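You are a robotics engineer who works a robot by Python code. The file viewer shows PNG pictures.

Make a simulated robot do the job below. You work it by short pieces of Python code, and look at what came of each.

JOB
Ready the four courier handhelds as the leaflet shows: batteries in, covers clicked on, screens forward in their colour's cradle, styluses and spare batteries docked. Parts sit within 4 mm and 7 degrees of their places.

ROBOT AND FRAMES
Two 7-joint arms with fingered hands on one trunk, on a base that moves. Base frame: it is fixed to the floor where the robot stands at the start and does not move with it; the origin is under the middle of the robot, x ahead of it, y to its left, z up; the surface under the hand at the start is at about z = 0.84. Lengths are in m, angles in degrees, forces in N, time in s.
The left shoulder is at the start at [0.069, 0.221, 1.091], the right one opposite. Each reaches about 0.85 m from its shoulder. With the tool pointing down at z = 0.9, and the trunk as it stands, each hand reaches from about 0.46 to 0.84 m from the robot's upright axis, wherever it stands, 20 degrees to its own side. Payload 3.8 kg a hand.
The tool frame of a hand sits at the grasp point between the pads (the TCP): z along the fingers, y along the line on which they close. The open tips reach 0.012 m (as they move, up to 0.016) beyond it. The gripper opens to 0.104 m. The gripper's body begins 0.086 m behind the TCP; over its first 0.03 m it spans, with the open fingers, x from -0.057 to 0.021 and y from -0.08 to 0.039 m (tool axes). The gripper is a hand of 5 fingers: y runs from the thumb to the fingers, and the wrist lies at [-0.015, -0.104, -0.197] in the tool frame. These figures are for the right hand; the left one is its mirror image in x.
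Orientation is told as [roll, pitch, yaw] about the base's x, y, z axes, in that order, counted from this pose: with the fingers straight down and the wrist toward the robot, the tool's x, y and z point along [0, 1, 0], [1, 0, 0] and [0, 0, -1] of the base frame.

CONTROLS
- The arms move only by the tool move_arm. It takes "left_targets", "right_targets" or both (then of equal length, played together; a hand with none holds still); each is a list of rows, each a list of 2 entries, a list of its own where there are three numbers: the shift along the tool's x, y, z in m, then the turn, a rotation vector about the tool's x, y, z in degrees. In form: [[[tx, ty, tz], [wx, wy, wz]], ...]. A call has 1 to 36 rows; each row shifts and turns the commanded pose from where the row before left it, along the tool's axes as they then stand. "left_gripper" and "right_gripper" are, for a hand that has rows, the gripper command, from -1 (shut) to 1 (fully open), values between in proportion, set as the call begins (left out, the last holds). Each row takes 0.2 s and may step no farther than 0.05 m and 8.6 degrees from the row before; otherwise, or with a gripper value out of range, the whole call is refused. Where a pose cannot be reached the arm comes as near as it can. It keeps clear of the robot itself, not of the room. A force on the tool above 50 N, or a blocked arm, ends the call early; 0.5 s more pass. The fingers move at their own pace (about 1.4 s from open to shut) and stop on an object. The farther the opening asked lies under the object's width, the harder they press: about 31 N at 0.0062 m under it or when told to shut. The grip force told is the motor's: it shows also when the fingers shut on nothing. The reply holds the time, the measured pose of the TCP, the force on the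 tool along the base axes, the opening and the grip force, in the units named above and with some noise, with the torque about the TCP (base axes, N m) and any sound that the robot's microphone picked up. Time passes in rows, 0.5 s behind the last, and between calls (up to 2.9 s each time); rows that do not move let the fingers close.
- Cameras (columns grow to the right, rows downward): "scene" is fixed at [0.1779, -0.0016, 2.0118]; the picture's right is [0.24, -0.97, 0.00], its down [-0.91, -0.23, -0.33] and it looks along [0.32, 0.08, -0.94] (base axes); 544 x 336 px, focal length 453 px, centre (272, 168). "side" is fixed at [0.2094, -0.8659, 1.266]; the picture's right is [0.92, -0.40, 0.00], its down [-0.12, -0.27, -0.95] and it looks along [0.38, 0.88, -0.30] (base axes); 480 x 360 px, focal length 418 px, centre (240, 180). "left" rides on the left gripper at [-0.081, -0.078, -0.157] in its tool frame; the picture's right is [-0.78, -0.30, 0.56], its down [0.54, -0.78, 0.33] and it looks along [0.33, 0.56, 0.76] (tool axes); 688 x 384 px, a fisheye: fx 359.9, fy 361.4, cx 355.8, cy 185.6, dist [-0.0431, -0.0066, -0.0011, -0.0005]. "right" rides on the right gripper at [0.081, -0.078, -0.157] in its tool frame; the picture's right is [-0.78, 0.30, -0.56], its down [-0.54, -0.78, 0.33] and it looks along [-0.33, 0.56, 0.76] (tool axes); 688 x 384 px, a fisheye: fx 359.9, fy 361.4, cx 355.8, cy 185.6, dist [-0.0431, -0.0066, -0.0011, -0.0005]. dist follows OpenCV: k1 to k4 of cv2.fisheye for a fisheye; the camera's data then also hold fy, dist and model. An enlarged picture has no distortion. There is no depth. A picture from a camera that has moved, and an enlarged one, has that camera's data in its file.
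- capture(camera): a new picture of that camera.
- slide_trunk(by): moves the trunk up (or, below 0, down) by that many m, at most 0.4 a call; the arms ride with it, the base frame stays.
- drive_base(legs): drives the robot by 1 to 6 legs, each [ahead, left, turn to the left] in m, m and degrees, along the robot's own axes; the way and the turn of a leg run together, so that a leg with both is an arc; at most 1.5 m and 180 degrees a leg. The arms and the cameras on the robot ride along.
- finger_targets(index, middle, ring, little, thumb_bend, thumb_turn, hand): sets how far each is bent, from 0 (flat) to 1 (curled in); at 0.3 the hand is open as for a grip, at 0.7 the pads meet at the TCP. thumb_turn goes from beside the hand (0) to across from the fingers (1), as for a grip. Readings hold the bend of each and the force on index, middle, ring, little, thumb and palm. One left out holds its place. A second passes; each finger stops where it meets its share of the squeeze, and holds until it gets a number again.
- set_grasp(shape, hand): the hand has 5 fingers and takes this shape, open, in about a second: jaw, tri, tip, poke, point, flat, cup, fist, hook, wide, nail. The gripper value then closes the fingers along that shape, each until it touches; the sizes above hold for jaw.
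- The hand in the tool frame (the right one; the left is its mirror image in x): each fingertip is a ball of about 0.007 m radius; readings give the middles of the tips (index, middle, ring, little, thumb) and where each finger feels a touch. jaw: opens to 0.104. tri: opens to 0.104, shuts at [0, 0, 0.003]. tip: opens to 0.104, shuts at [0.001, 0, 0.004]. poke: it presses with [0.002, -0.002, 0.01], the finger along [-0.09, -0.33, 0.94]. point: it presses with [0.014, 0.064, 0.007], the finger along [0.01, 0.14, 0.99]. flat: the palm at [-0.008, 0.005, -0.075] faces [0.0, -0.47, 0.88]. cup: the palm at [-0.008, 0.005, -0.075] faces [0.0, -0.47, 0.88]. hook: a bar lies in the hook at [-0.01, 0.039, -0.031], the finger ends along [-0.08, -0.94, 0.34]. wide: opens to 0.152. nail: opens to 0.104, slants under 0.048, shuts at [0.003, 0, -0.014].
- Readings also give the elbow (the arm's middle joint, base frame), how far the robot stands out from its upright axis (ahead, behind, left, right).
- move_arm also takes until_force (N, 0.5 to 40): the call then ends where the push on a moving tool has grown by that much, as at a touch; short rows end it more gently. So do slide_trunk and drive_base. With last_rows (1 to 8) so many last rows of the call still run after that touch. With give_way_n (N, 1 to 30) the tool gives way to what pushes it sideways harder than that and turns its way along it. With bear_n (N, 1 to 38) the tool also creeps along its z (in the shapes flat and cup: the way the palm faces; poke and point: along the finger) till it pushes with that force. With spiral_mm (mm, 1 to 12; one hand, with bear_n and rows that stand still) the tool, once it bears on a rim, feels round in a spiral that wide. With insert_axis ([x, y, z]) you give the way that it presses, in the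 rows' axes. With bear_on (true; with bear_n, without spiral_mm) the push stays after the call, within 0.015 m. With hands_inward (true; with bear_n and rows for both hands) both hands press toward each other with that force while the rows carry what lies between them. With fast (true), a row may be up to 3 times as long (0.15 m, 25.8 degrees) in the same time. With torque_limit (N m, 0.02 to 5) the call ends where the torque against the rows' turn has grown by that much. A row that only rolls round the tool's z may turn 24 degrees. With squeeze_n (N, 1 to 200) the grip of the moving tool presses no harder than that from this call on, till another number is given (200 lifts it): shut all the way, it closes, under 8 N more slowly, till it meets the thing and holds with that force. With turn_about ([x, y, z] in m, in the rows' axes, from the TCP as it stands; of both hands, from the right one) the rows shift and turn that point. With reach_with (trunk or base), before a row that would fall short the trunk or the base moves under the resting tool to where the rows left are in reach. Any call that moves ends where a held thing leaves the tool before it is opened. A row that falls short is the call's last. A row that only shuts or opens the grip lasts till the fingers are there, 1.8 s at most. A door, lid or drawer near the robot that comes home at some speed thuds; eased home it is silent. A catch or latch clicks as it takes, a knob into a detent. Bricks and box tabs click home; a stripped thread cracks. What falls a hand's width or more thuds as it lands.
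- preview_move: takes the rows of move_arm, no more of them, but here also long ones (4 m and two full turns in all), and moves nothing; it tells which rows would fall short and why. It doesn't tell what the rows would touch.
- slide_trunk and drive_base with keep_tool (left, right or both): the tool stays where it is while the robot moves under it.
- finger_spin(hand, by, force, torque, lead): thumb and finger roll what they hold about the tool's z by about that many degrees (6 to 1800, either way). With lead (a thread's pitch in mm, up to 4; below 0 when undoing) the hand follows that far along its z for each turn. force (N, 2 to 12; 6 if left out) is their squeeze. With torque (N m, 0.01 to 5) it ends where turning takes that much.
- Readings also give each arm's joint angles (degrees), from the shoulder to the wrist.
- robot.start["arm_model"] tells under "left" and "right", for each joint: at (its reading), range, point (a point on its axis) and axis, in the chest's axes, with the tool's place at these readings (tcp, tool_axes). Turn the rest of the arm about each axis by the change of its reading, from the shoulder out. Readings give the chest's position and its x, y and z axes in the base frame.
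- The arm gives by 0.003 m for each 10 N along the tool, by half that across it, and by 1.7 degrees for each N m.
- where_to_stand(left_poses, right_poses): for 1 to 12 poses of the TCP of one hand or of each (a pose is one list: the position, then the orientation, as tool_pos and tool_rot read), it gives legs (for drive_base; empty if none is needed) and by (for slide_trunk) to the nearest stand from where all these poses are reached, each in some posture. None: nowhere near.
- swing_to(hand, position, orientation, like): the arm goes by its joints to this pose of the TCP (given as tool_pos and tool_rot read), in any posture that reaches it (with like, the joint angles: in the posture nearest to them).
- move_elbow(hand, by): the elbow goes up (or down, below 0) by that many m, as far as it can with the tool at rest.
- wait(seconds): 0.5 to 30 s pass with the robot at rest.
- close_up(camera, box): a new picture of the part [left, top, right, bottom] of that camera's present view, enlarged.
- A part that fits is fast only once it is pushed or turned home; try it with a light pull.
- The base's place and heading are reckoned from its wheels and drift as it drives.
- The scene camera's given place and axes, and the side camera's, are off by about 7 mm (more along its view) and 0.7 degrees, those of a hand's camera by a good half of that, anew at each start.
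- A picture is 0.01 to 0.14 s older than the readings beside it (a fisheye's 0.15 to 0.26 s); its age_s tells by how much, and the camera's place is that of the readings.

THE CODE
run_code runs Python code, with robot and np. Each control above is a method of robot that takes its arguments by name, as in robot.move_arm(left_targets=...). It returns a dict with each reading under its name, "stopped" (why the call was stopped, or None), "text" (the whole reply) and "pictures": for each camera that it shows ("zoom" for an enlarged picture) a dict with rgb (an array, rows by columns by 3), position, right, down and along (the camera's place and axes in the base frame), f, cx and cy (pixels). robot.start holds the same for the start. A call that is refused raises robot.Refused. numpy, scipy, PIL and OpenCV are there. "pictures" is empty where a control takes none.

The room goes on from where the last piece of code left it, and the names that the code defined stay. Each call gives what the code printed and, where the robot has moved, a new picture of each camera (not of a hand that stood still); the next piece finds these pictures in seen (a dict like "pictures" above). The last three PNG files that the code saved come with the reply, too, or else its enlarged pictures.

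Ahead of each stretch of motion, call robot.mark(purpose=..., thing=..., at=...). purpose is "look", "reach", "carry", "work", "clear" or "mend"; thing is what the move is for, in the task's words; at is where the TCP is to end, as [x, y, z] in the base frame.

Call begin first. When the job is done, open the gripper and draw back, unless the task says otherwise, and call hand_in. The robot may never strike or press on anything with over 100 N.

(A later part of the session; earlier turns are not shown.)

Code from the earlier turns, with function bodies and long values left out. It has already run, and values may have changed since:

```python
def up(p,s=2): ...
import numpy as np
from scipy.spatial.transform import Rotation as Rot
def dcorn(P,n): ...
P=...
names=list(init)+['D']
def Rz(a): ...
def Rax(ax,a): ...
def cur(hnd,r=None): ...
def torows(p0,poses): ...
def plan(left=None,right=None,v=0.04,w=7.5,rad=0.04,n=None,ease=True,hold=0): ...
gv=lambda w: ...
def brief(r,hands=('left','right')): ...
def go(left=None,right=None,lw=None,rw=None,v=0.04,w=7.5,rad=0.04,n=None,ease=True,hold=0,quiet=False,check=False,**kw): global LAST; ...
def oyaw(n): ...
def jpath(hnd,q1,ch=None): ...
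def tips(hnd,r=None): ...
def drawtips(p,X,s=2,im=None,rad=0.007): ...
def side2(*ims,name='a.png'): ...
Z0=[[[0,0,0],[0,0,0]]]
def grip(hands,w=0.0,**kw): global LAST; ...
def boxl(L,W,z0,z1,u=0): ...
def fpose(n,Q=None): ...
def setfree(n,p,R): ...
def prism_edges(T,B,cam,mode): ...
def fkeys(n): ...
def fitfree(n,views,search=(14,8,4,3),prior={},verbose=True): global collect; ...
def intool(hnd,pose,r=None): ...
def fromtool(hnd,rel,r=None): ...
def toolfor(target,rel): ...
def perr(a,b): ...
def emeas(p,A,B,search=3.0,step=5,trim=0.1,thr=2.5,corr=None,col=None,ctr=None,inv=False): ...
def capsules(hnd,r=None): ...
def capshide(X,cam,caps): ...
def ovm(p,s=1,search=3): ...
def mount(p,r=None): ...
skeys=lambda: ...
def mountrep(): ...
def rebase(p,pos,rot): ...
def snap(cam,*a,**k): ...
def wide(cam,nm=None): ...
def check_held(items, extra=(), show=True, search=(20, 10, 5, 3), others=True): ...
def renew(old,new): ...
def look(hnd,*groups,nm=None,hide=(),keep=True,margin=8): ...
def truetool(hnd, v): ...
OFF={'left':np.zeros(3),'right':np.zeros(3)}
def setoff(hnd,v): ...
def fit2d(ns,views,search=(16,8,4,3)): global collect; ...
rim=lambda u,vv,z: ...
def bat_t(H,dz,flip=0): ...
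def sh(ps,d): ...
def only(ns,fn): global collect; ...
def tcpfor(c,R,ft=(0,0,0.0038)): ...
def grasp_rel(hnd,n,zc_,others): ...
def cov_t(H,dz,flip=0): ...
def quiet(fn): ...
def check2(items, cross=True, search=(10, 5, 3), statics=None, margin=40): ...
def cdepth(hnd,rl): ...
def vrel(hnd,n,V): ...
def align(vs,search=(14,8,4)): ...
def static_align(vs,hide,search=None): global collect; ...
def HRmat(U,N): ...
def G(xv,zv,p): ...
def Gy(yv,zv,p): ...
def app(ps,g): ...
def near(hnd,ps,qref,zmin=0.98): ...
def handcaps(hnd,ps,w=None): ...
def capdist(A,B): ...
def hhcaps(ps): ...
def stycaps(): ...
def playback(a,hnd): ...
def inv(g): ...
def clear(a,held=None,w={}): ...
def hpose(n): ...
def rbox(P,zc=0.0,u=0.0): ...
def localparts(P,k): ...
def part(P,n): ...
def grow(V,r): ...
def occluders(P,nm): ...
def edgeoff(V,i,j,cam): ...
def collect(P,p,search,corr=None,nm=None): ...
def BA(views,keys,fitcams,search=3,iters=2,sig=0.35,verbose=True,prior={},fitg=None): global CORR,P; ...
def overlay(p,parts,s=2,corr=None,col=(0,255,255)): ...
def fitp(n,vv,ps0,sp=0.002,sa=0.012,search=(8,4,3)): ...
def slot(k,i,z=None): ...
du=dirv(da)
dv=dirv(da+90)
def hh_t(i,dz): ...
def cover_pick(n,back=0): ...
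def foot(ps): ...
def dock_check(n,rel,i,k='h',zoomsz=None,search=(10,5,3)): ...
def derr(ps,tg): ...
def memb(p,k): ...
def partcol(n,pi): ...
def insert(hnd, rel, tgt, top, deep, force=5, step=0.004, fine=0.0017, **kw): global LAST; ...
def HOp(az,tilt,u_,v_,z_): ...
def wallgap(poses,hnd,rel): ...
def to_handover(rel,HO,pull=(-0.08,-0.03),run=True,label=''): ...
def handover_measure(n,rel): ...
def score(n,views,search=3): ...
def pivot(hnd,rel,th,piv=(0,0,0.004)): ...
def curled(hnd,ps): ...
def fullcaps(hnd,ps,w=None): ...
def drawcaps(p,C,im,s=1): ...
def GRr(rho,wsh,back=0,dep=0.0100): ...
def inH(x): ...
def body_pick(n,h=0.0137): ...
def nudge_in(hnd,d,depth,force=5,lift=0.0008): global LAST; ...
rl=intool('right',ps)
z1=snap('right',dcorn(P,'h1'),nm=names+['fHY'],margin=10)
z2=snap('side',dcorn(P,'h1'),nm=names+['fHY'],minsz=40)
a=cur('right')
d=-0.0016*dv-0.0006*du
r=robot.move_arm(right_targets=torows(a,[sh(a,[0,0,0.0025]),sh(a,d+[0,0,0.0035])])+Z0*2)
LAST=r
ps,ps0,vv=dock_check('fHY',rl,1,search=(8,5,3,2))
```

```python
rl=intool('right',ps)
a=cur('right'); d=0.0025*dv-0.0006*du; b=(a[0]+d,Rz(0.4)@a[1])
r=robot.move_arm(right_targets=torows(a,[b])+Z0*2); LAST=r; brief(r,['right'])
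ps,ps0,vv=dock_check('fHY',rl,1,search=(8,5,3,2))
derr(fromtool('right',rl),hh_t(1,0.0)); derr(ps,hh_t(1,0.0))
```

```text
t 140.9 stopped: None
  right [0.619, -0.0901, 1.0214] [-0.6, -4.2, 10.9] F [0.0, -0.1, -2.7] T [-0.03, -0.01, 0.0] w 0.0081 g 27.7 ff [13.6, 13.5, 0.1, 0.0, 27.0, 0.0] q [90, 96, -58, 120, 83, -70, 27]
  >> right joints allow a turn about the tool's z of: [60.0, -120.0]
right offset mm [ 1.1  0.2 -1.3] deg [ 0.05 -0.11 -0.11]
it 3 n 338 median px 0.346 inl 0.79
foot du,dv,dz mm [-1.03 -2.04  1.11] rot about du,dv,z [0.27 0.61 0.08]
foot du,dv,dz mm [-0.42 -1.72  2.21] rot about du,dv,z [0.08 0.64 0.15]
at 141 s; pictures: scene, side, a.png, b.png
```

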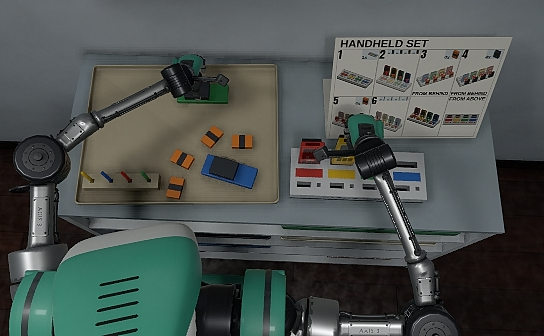

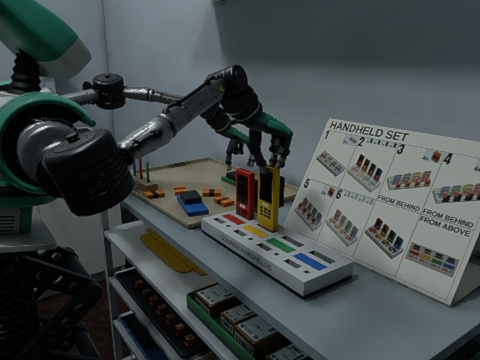

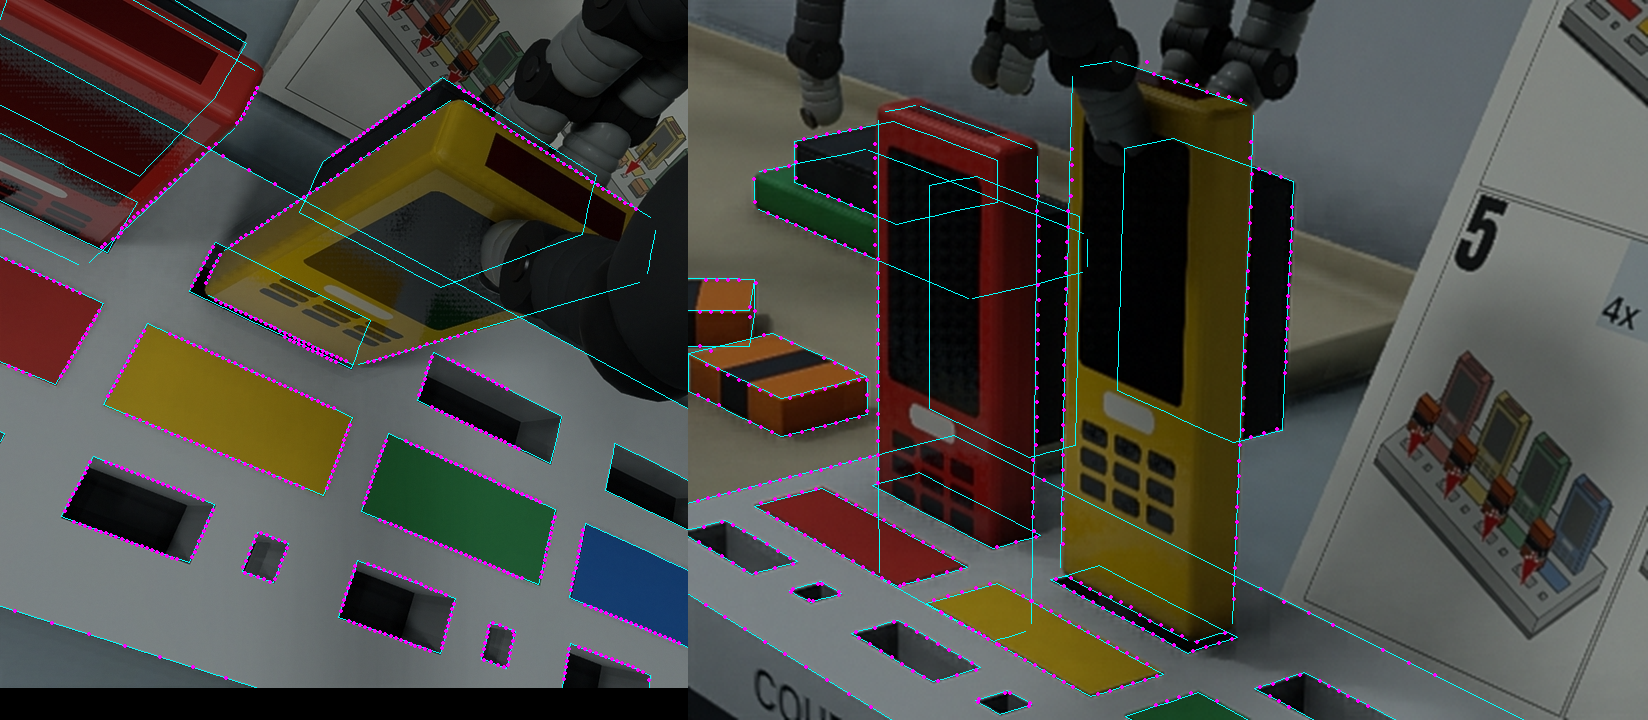

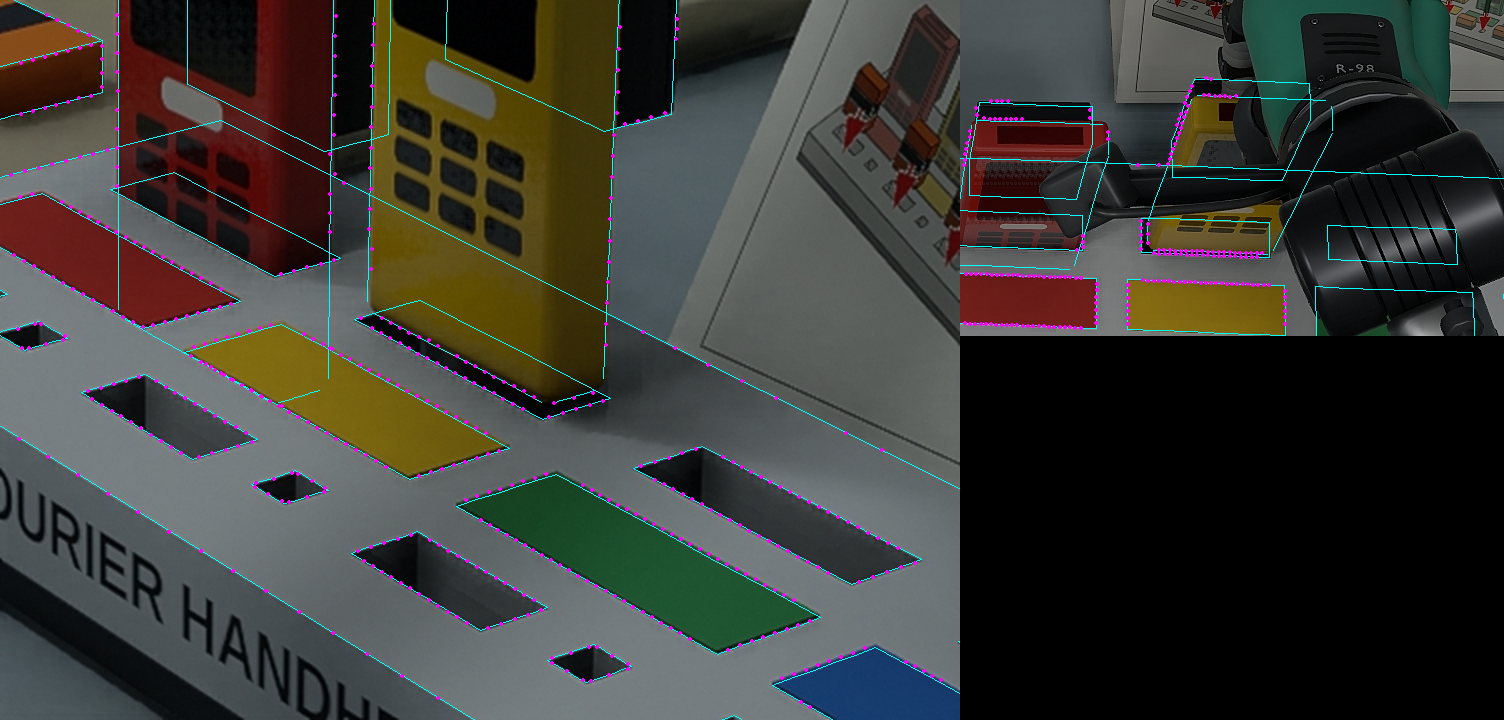

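```python
DIM={'h':(P['RL'],P['RW'],P['RH']),'b':(0.0555,0.0355,0.0133)}
def corner_t(k,i,x,y,z,a,b,sx=1,sy=1):
    # part upright in slot (k,i); its lowest vertex x,y (mm) inward of the slot's corner, z (mm) over the mouth; leaning a,b toward that corner (sx=1 front, sy=1 right)
    L,W_,H_=DIM[k]; Q=Rax(dv,-a*sx)@Rax(du,b*sy)
    c=slot(k,i)-sx*du*P[k+'l']/2-sy*dv*P[k+'w']/2+np.array(sx*x*du+sy*y*dv+[0,0,z])/1000
    return c+Q@(sx*du*H_/2+sy*dv*W_/2+[0,0,L/2]),Q@HRmat([0,0,1],du)
def vertex(k,i,ps,sx=1,sy=1):
    L,W_,H_=DIM[k]; Q=ps[1]@HRmat([0,0,1],du).T; v=ps[0]-Q@(sx*du*H_/2+sy*dv*W_/2+[0,0,L/2])-(slot(k,i)-sx*du*P[k+'l']/2-sy*dv*P[k+'w']/2)
    e=np.degrees(Rot.from_matrix(Q).as_rotvec()); print('vertex x,y,z',(np.array([sx*v@du,sy*v@dv,v[2]])*1000).round(2),'a,b,yaw',np.round([-sx*e@dv,sy*e@du,e[2]],2))
def corner_in(hnd,rel,k,i,steps,deep,force=6,sx=1,sy=1,fin=None):
    global LAST
    a=cur(hnd); poses=[toolfor(corner_t(k,i,*s,sx=sx,sy=sy),rel) for s in steps]; x,y,z=steps[-1][:3]
    while z>deep: z=max(deep,z-4.5); poses.append(toolfor(corner_t(k,i,x,y,z,0,0,sx,sy),rel))
    r=robot.move_arm(**{hnd+'_targets':torows(a,poses)},until_force=force); LAST=r; brief(r,[hnd]); vertex(k,i,fromtool(hnd,rel),sx,sy); return r
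rl=intool('right',ps)
tg=corner_t('h',1,2.2,2.4,3,9,3.5); vertex('h',1,tg); vertex('h',1,ps)
t=toolfor(tg,rl)
r=go(None,[t],v=0.012,w=4,hold=3)
ps,ps0,vv=dock_check('fHY',rl,1,search=(10,5,3,2))
vertex('h',1,fromtool('right',rl)); vertex('h',1,ps)
```

```text
vertex x,y,z [2.2 2.4 3. ] a,b,yaw [9.   3.49 0.27]
vertex x,y,z [ 0.27 -0.98  2.26] a,b,yaw [-0.64  0.08  0.15]
t 142.4 stopped: None
  right [0.5978, -0.0966, 1.0213] [3.1, -13.9, 10.3] F [-0.1, 0.5, -2.6] T [-0.01, 0.07, -0.04] w 0.0081 g 28.3 ff [13.5, 13.5, 0.0, 0.1, 27.2, 0.0] q [91, 111, -63, 129, 85, -52, 27]
  >> right joints allow a turn about the tool's z of: [80.0, -190.0]
right offset mm [ 2.1 -0.7 -0.8] deg [ 0.05 -0.   -0.09]
it 3 n 325 median px 0.251 inl 0.85
vertex x,y,z [1.75 5.34 1.38] a,b,yaw [9.11 3.59 0.16]
vertex x,y,z [1.01 3.24 1.96] a,b,yaw [8.7  3.17 0.12]
at 142 s; pictures: scene, right, side, a.png, b.png
```

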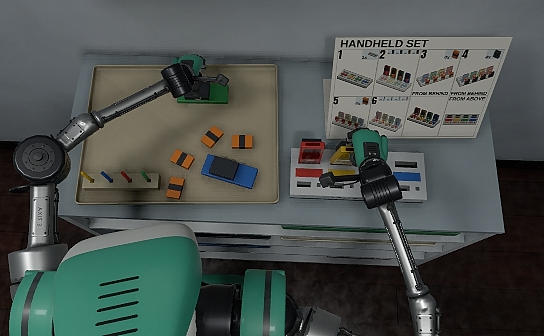

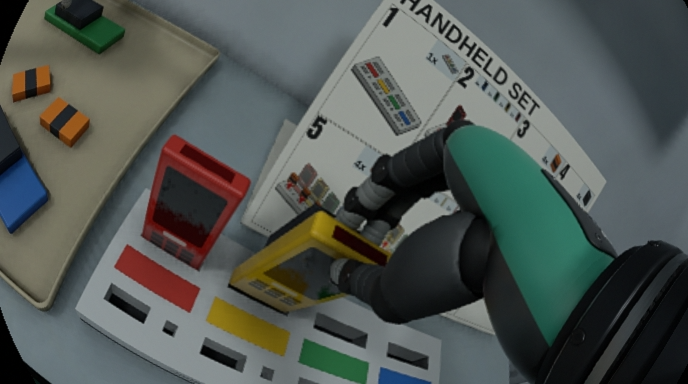

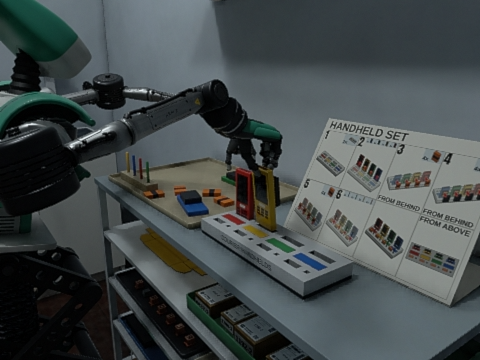

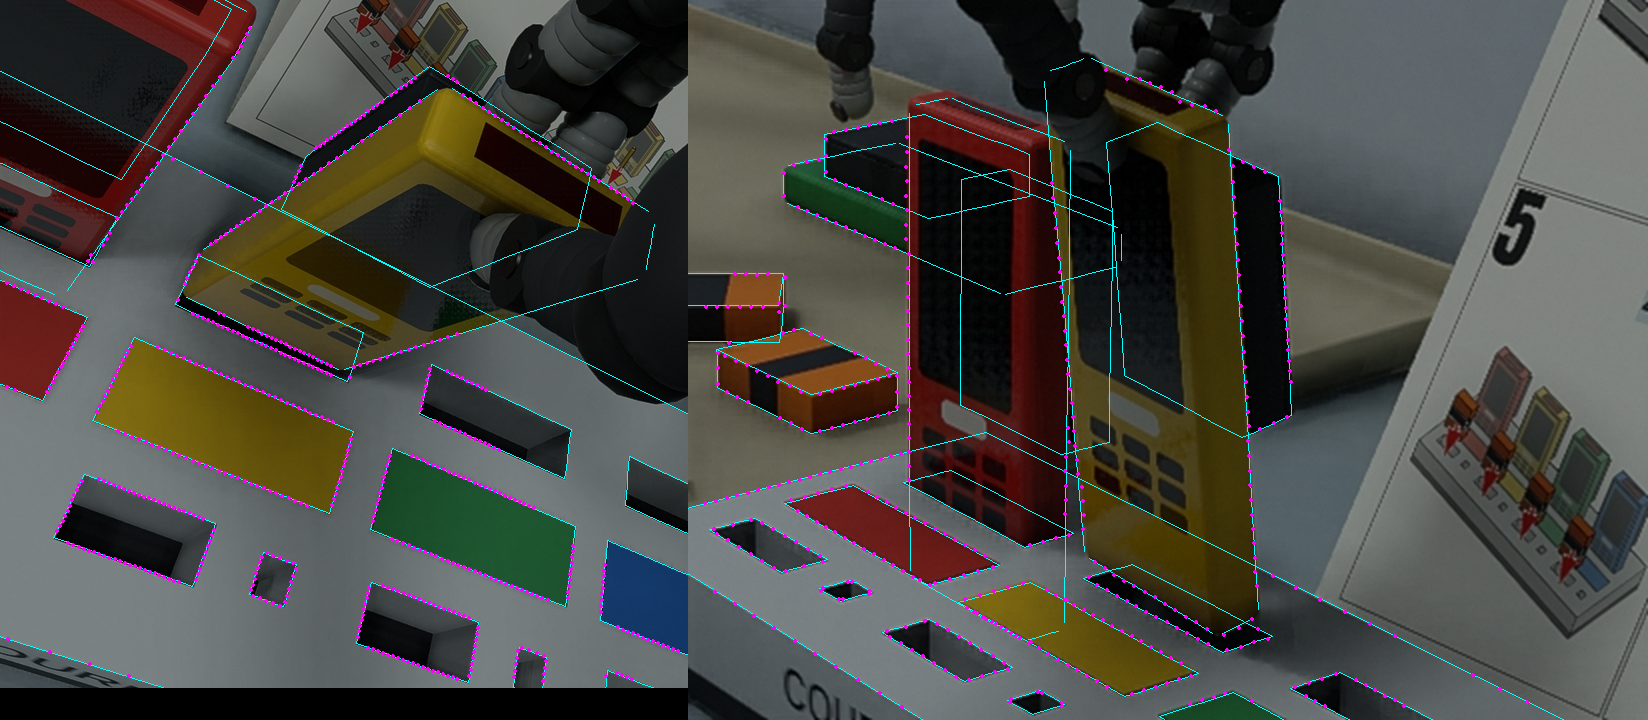

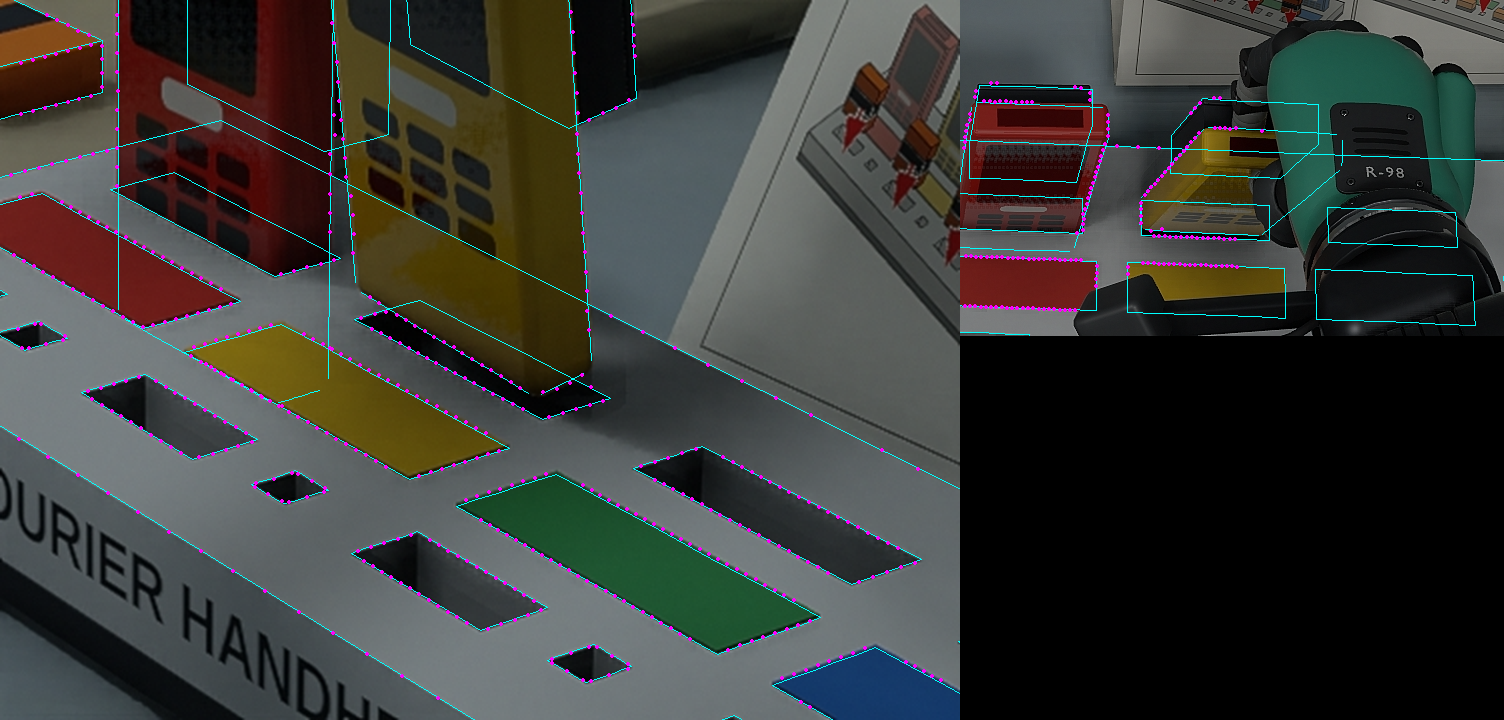

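```python
rl=intool('right',ps)
STEPS_H=[(1.9,2.6,0.2,8.8,3.3),(1.9,2.4,-1.5,8.8,3.3),(0.6,0.7,-1.8,8.8,3.3),(-0.7,-0.9,-2.1,8.8,3.3),(-0.6,-0.9,-3.5,8.4,3.1),(-0.4,-0.8,-5,7.4,2.8),(0.1,0,-7,5.6,2.1),(0.6,0.6,-9,3.8,1.4),(0.6,0.8,-11.5,1.9,0.7),(0.6,0.8,-14,0,0)]
robot.mark(purpose='carry',thing='yellow handheld into the yellow cradle',at=toolfor(hh_t(1,-0.030),rl)[0].tolist())
r=corner_in('right',rl,'h',1,STEPS_H,-37,force=7)
```

```text
t 144.7 stopped: stopped in row 8 (right hand): the force on the tool changed by as much as was asked; the commanded pose now lies on the row's line, as far along as the tool got
  right [0.6039, -0.0977, 1.0142] [1.8, -11.2, 10.4] F [-0.3, -0.5, -2.1] T [0.0, 0.05, 0.0] w 0.0077 g 28.3 ff [13.4, 14.5, 0.0, 0.0, 28.2, 0.0] q [89, 108, -62, 127, 84, -56, 27]
  >> right joints allow a turn about the tool's z of: [70.0, -130.0] / stopped in row 8 (right hand): the force on the tool changed by as much as was asked; the commanded pose now lies on the row's line, as far along as the tool got
vertex x,y,z [ 0.14 -2.02 -5.2 ] a,b,yaw [ 5.98  1.94 -0.04]
at 145 s; pictures: scene, right, side
```

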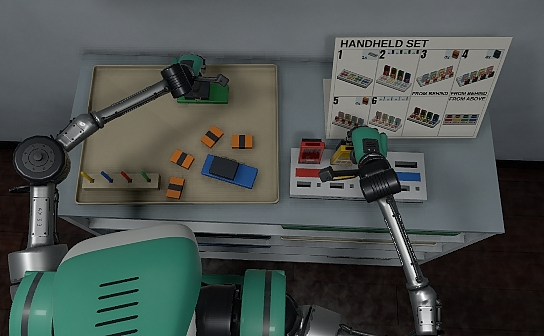

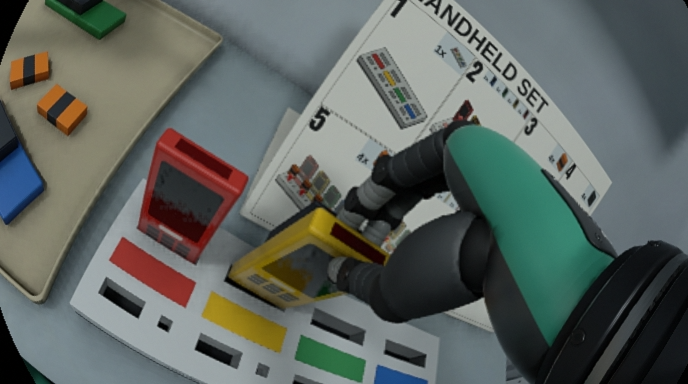

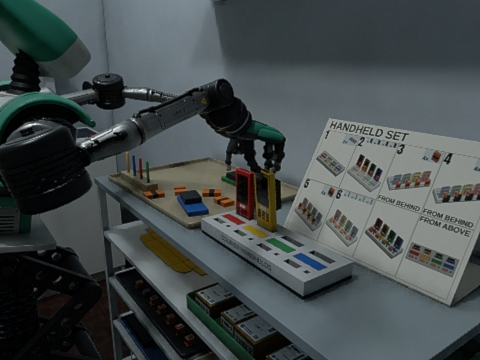

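```python
ps,ps0,vv=dock_check('fHY',rl,1,search=(25,12,6,3,2))
vertex('h',1,fromtool('right',rl)); vertex('h',1,ps)
z1=snap('right',dcorn(P,'h1'),nm=names+['fHY'],margin=10); z2=snap('side',dcorn(P,'h1'),nm=names+['fHY'],minsz=40)
side2(up(z1,1),up(z2,2),name='c.png'); print(LAST['right_touch'])
```

```text
right offset mm [ 1.9 -0.8  1.8] deg [ 0.02 -0.12  0.03]
it 4 n 228 median px 0.324 inl 0.75
vertex x,y,z [ 0.14 -2.02 -5.2 ] a,b,yaw [ 5.98  1.94 -0.04]
vertex x,y,z [ 0.99  2.29 -2.67] a,b,yaw [ 6.43  2.88 -0.01]
[[0.0114, 0.0085, 0.004], [-0.0076, 0.0077, 0.0029], None, None, [0.0013, -0.007, 0.0031]]
at 145 s; pictures: a.png, b.png, c.png
```

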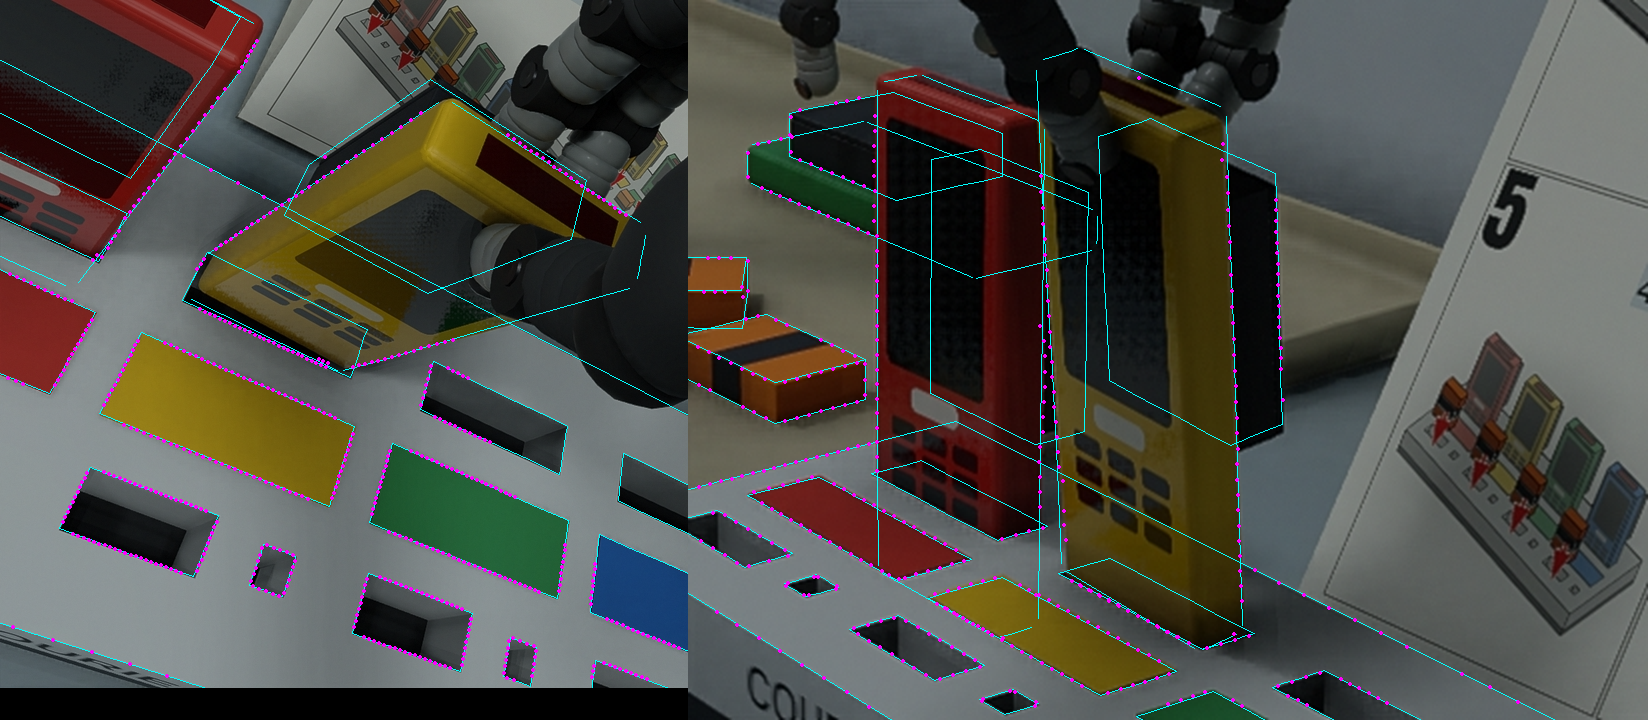

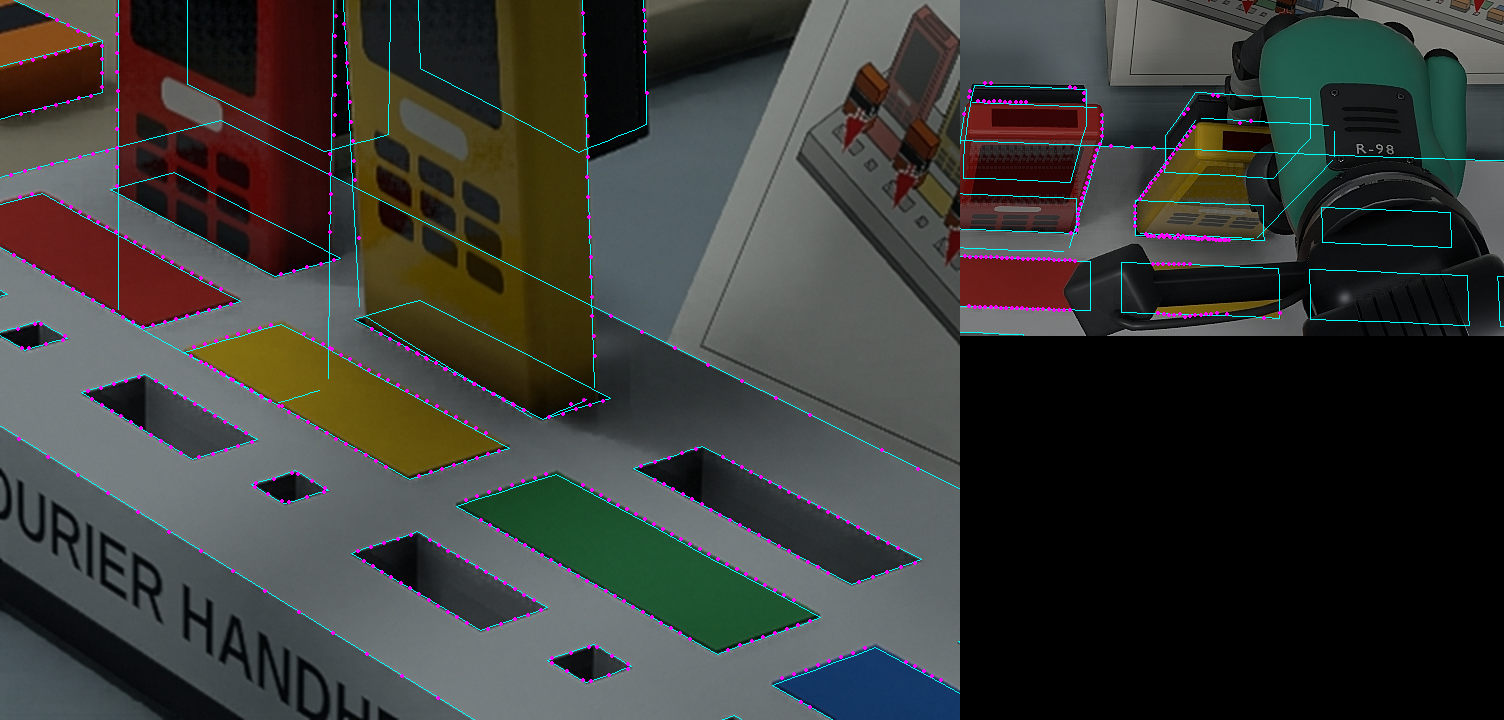

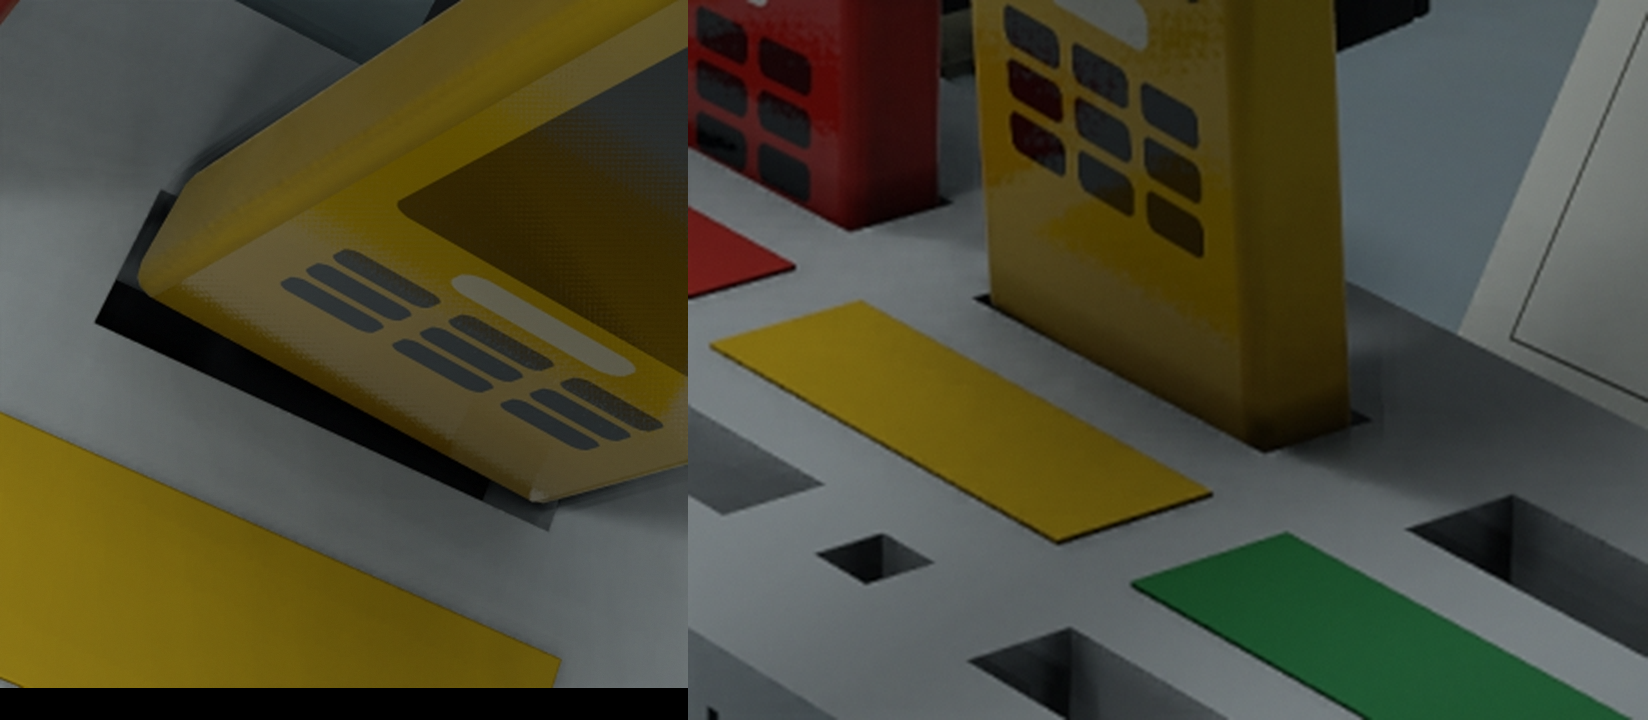

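```python
r=corner_in('right',rl,'h',1,[(0.3,-1.0,-7,4.8,1.7),(0.6,0.0,-9,3.2,1.1),(0.6,0.4,-11.5,1.6,0.5),(0.6,0.5,-14,0,0)],-37,force=7)
```

```text
t 147.1 stopped: stopped in row 10 (right hand): the force on the tool changed by as much as was asked; the commanded pose now lies on the row's line, as far along as the tool got
  right [0.6161, -0.0899, 0.9908] [-0.4, -5.0, 10.7] F [0.4, -0.6, -0.1] T [-0.02, -0.01, -0.05] w 0.0082 g 28.1 ff [13.8, 14.6, 0.0, 0.0, 28.3, 0.1] q [86, 100, -60, 124, 81, -63, 29]
  >> right joints allow a turn about the tool's z of: [70.0, -190.0] / stopped in row 10 (right hand): the force on the tool changed by as much as was asked; the commanded pose now lies on the row's line, as far along as the tool got
vertex x,y,z [ -1.33  -1.79 -27.72] a,b,yaw [-0.25 -0.14 -0.05]
at 147 s; pictures: scene, right, side
```

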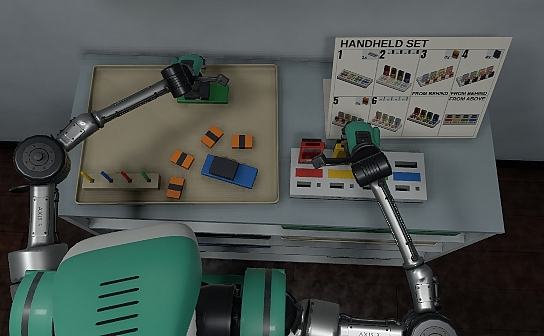

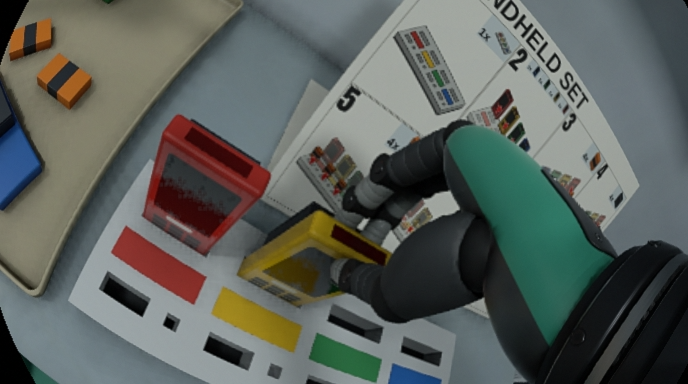

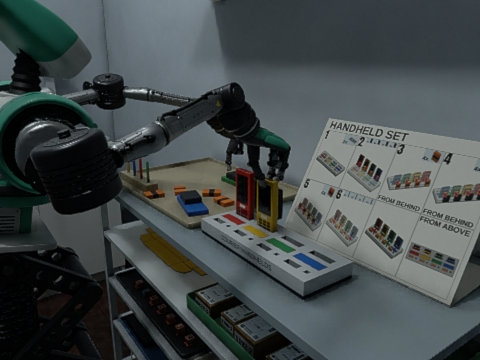

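```python
ps,ps0,vv=dock_check('fHY',rl,1,search=(15,8,4,3,2))
vertex('h',1,ps)
s=vv[1]
for nn,i in (('fHR',0),('fHY',1)):
    q=fitp(nn,[s,vv[0],vv[3]],hh_t(i,-0.030),sp=0.003,sa=0.03,search=(8,4,3,2)); derr(q,hh_t(i,0))
side2(ovm(vv[0]),ovm(s,2))
vl=look('left',('HGc',),keep=False); setoff('left',vl[0]); ovm(vl[0]).save('b.png')
```

```text
right offset mm [ 1.   0.9 -0.8] deg [ 0.05 -0.19 -0.  ]
it 4 n 255 median px 0.375 inl 0.75
vertex x,y,z [  1.71   1.34 -27.91] a,b,yaw [0.85 0.12 1.04]
it 3 n 149 median px 0.181 inl 0.88
foot du,dv,dz mm [  1.01   0.44 -27.23] rot about du,dv,z [ 0.01 -0.33  1.51]
it 3 n 200 median px 0.382 inl 0.76
foot du,dv,dz mm [  0.56   0.7  -27.78] rot about du,dv,z [ 0.11 -0.84  0.99]
it 3 n 281 median px 0.259 inl 0.82
('left', 147.1) [ 1.0575 -1.7721  0.9962] [ 0.0587 -0.0078  0.0046]
left offset mm [ 2.1 -1.1 -0.7] deg [ 0.   -0.05 -0.03]
at 147 s; pictures: a.png, b.png
```

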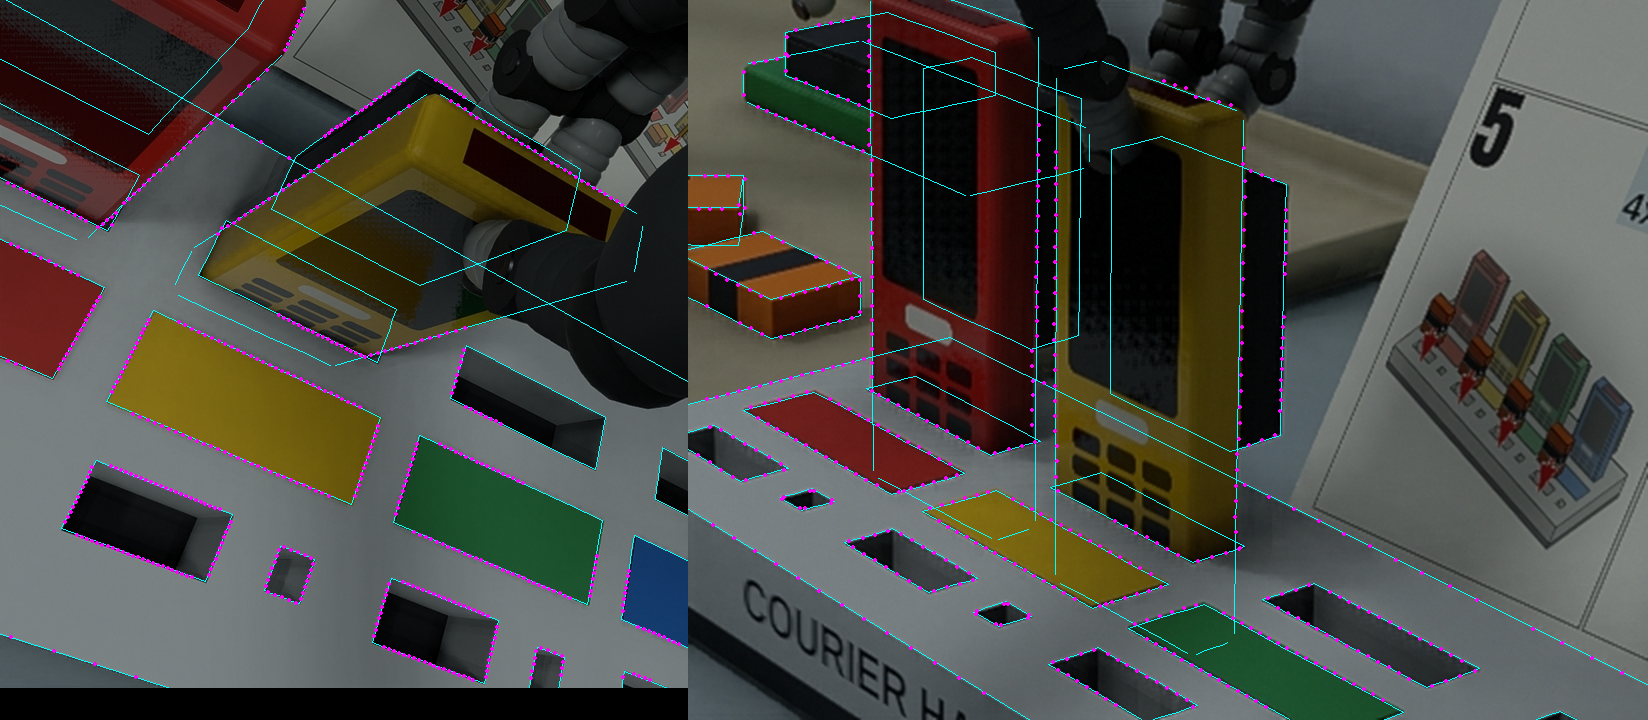

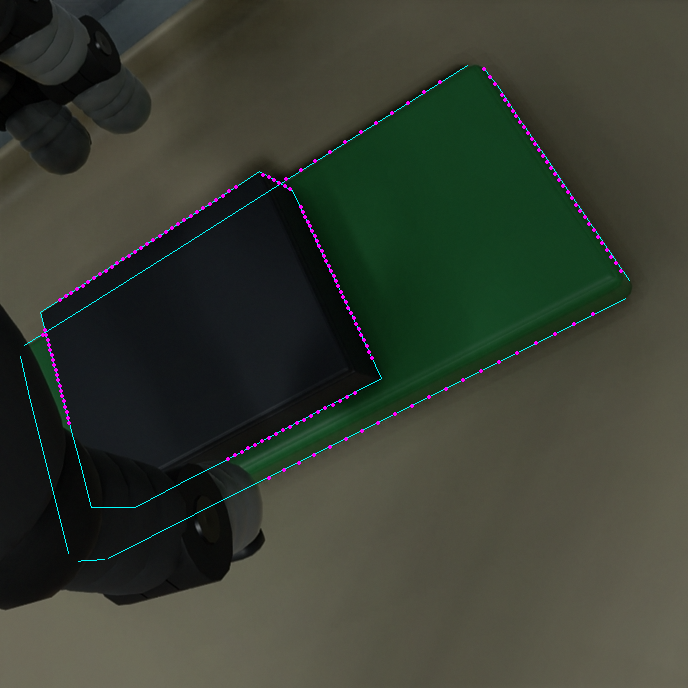

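```python
setfree('fHR',*hh_t(0,-0.0278)); setfree('fHY',*hh_t(1,-0.0278)); names.append('fHY')
def pad(rows,n,front=0): rows=Z0*front+rows; return rows+Z0*(n-len(rows))
gp=sh(body_pick('HGc',0.0140),-OFF['left'])
aL=plan([sh(gp,[0,0,0.02]),gp],None,v=0.018,rad=0.01)['left_targets']
aR=plan(None,[sh(cur('right'),[0,0,0.05])],v=0.025)['right_targets']
n_=max(len(aL)+2,len(aR)+3)
robot.mark(purpose='reach',thing='green handheld (right hand lets go of the yellow one)',at=gp[0].tolist())
r=robot.move_arm(left_targets=pad(aL,n_),right_targets=pad(aR,n_,3),right_gripper=gv(0.034)); LAST=r; brief(r)
vl=look('left',('HGc',),keep=False,margin=20); setoff('left',vl[0])
X=tips('left')[[0,1,4]]+OFF['left']; hp=hpose('HGc'); print(((X-hp[0])@hp[1]*1000).round(1))
drawtips(vl[0],X,1,ovm(vl[0])).save('a.png')
```

```text
t 149.0 stopped: None
  left [0.7413, 0.3389, 0.8617] [-0.1, -0.1, 12.5] F [0.3, -0.2, 0.1] T [-0.02, 0.01, -0.01] w 0.0715 g 0.1 ff [0.1, 0.0, 0.0, 0.0, 0.1, 0.0] q [109, 13, -108, 68, 68, -59, 68]
  right [0.616, -0.0892, 1.0407] [-0.3, -5.0, 10.7] F [-0.1, 0.3, 0.4] T [-0.04, 0.01, -0.06] w 0.0353 g 0.2 ff [0.1, 0.0, 0.1, 0.0, 0.0, 0.1] q [89, 96, -54, 120, 85, -72, 27]
  >> left joints allow a turn about the tool's z of: [80.0, -50.0] / right joints allow a turn about the tool's z of: [60.0, -110.0]
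it 3 n 231 median px 0.339 inl 0.90
('left', 149.0) [-0.7241  0.3513 -0.2266] [ 0.0655  0.3556 -0.2074]
left offset mm [-0.3 -0.5 -0.2] deg [-0.42 -0.02  0.  ]
[[ -8.4 -42.1   4.3]
 [ 10.2 -44.    5. ]
 [  1.8  43.1   4.8]]
at 149 s; pictures: scene, right, left, side, a.png
```

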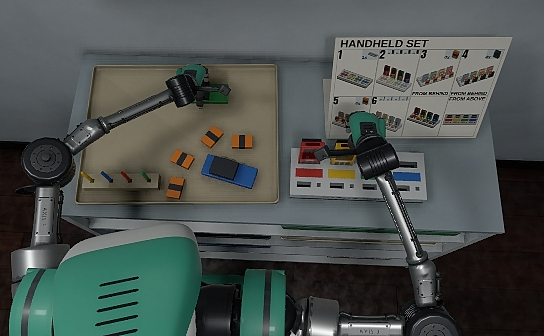

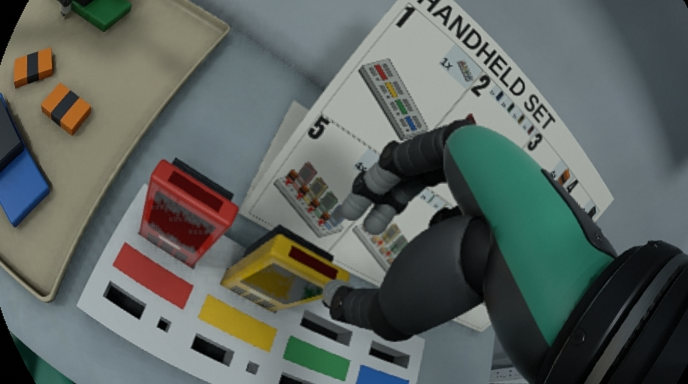

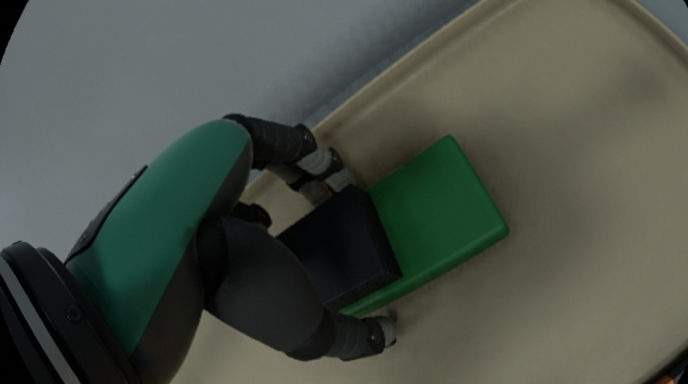

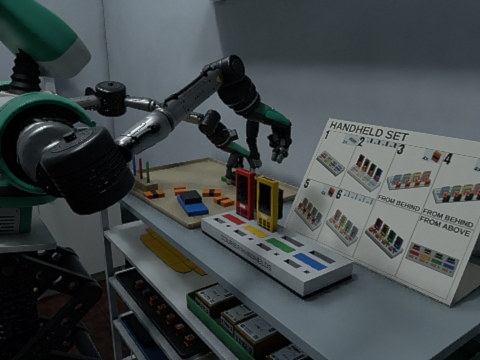

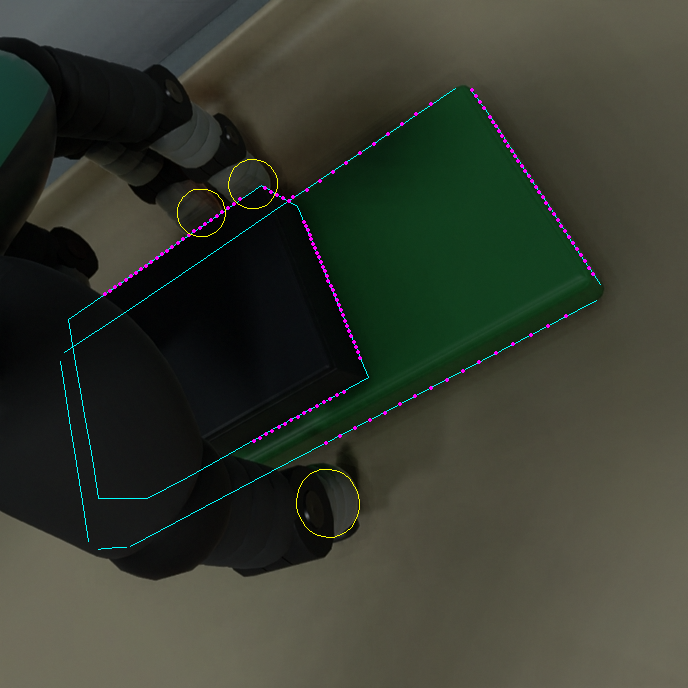

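```python
a=cur('left'); r=robot.move_arm(left_targets=torows(a,[sh(a,[0,0,-0.003])])+Z0); LAST=r; brief(r,['left'])
r=grip(['left'],0,squeeze_n=28); print(r['left_touch'])
renew('HGc','HGg'); g='HGg'
vl=look('left',(g,),hide=[g],keep=False,margin=25); 
```

```text
t 149.5 stopped: None
  left [0.7414, 0.3389, 0.8583] [-0.2, -0.1, 12.5] F [-0.1, -0.9, 0.0] T [-0.01, 0.01, 0.01] w 0.0715 g 0.1 ff [0.0, 0.0, 0.0, 0.0, 0.1, 0.0] q [108, 13, -108, 68, 68, -59, 68]
  >> left joints allow a turn about the tool's z of: [80.0, -50.0]
t 151.0 stopped: None
  left [0.74, 0.3383, 0.8578] [-0.2, 0.0, 12.5] F [0.8, 0.4, 0.6] T [-0.02, 0.03, 0.03] w 0.0473 g 28.4 ff [14.4, 13.4, 0.0, 0.1, 28.0, 0.0] q [108, 13, -108, 68, 68, -59, 68]
  >> left joints allow a turn about the tool's z of: [80.0, -50.0]
[[-0.0095, 0.0287, 0.0036], [0.0081, 0.0276, 0.0036], None, None, [-0.0005, -0.0296, 0.0031]]
it 3 n 2 median px 0.029 inl 1.00
('left', 151.0) [-0.1172 -0.7347  0.9593] [ 0.0142 -0.0145 -0.0093]
at 151 s; pictures: scene, left, side, 632_zoom.png
```

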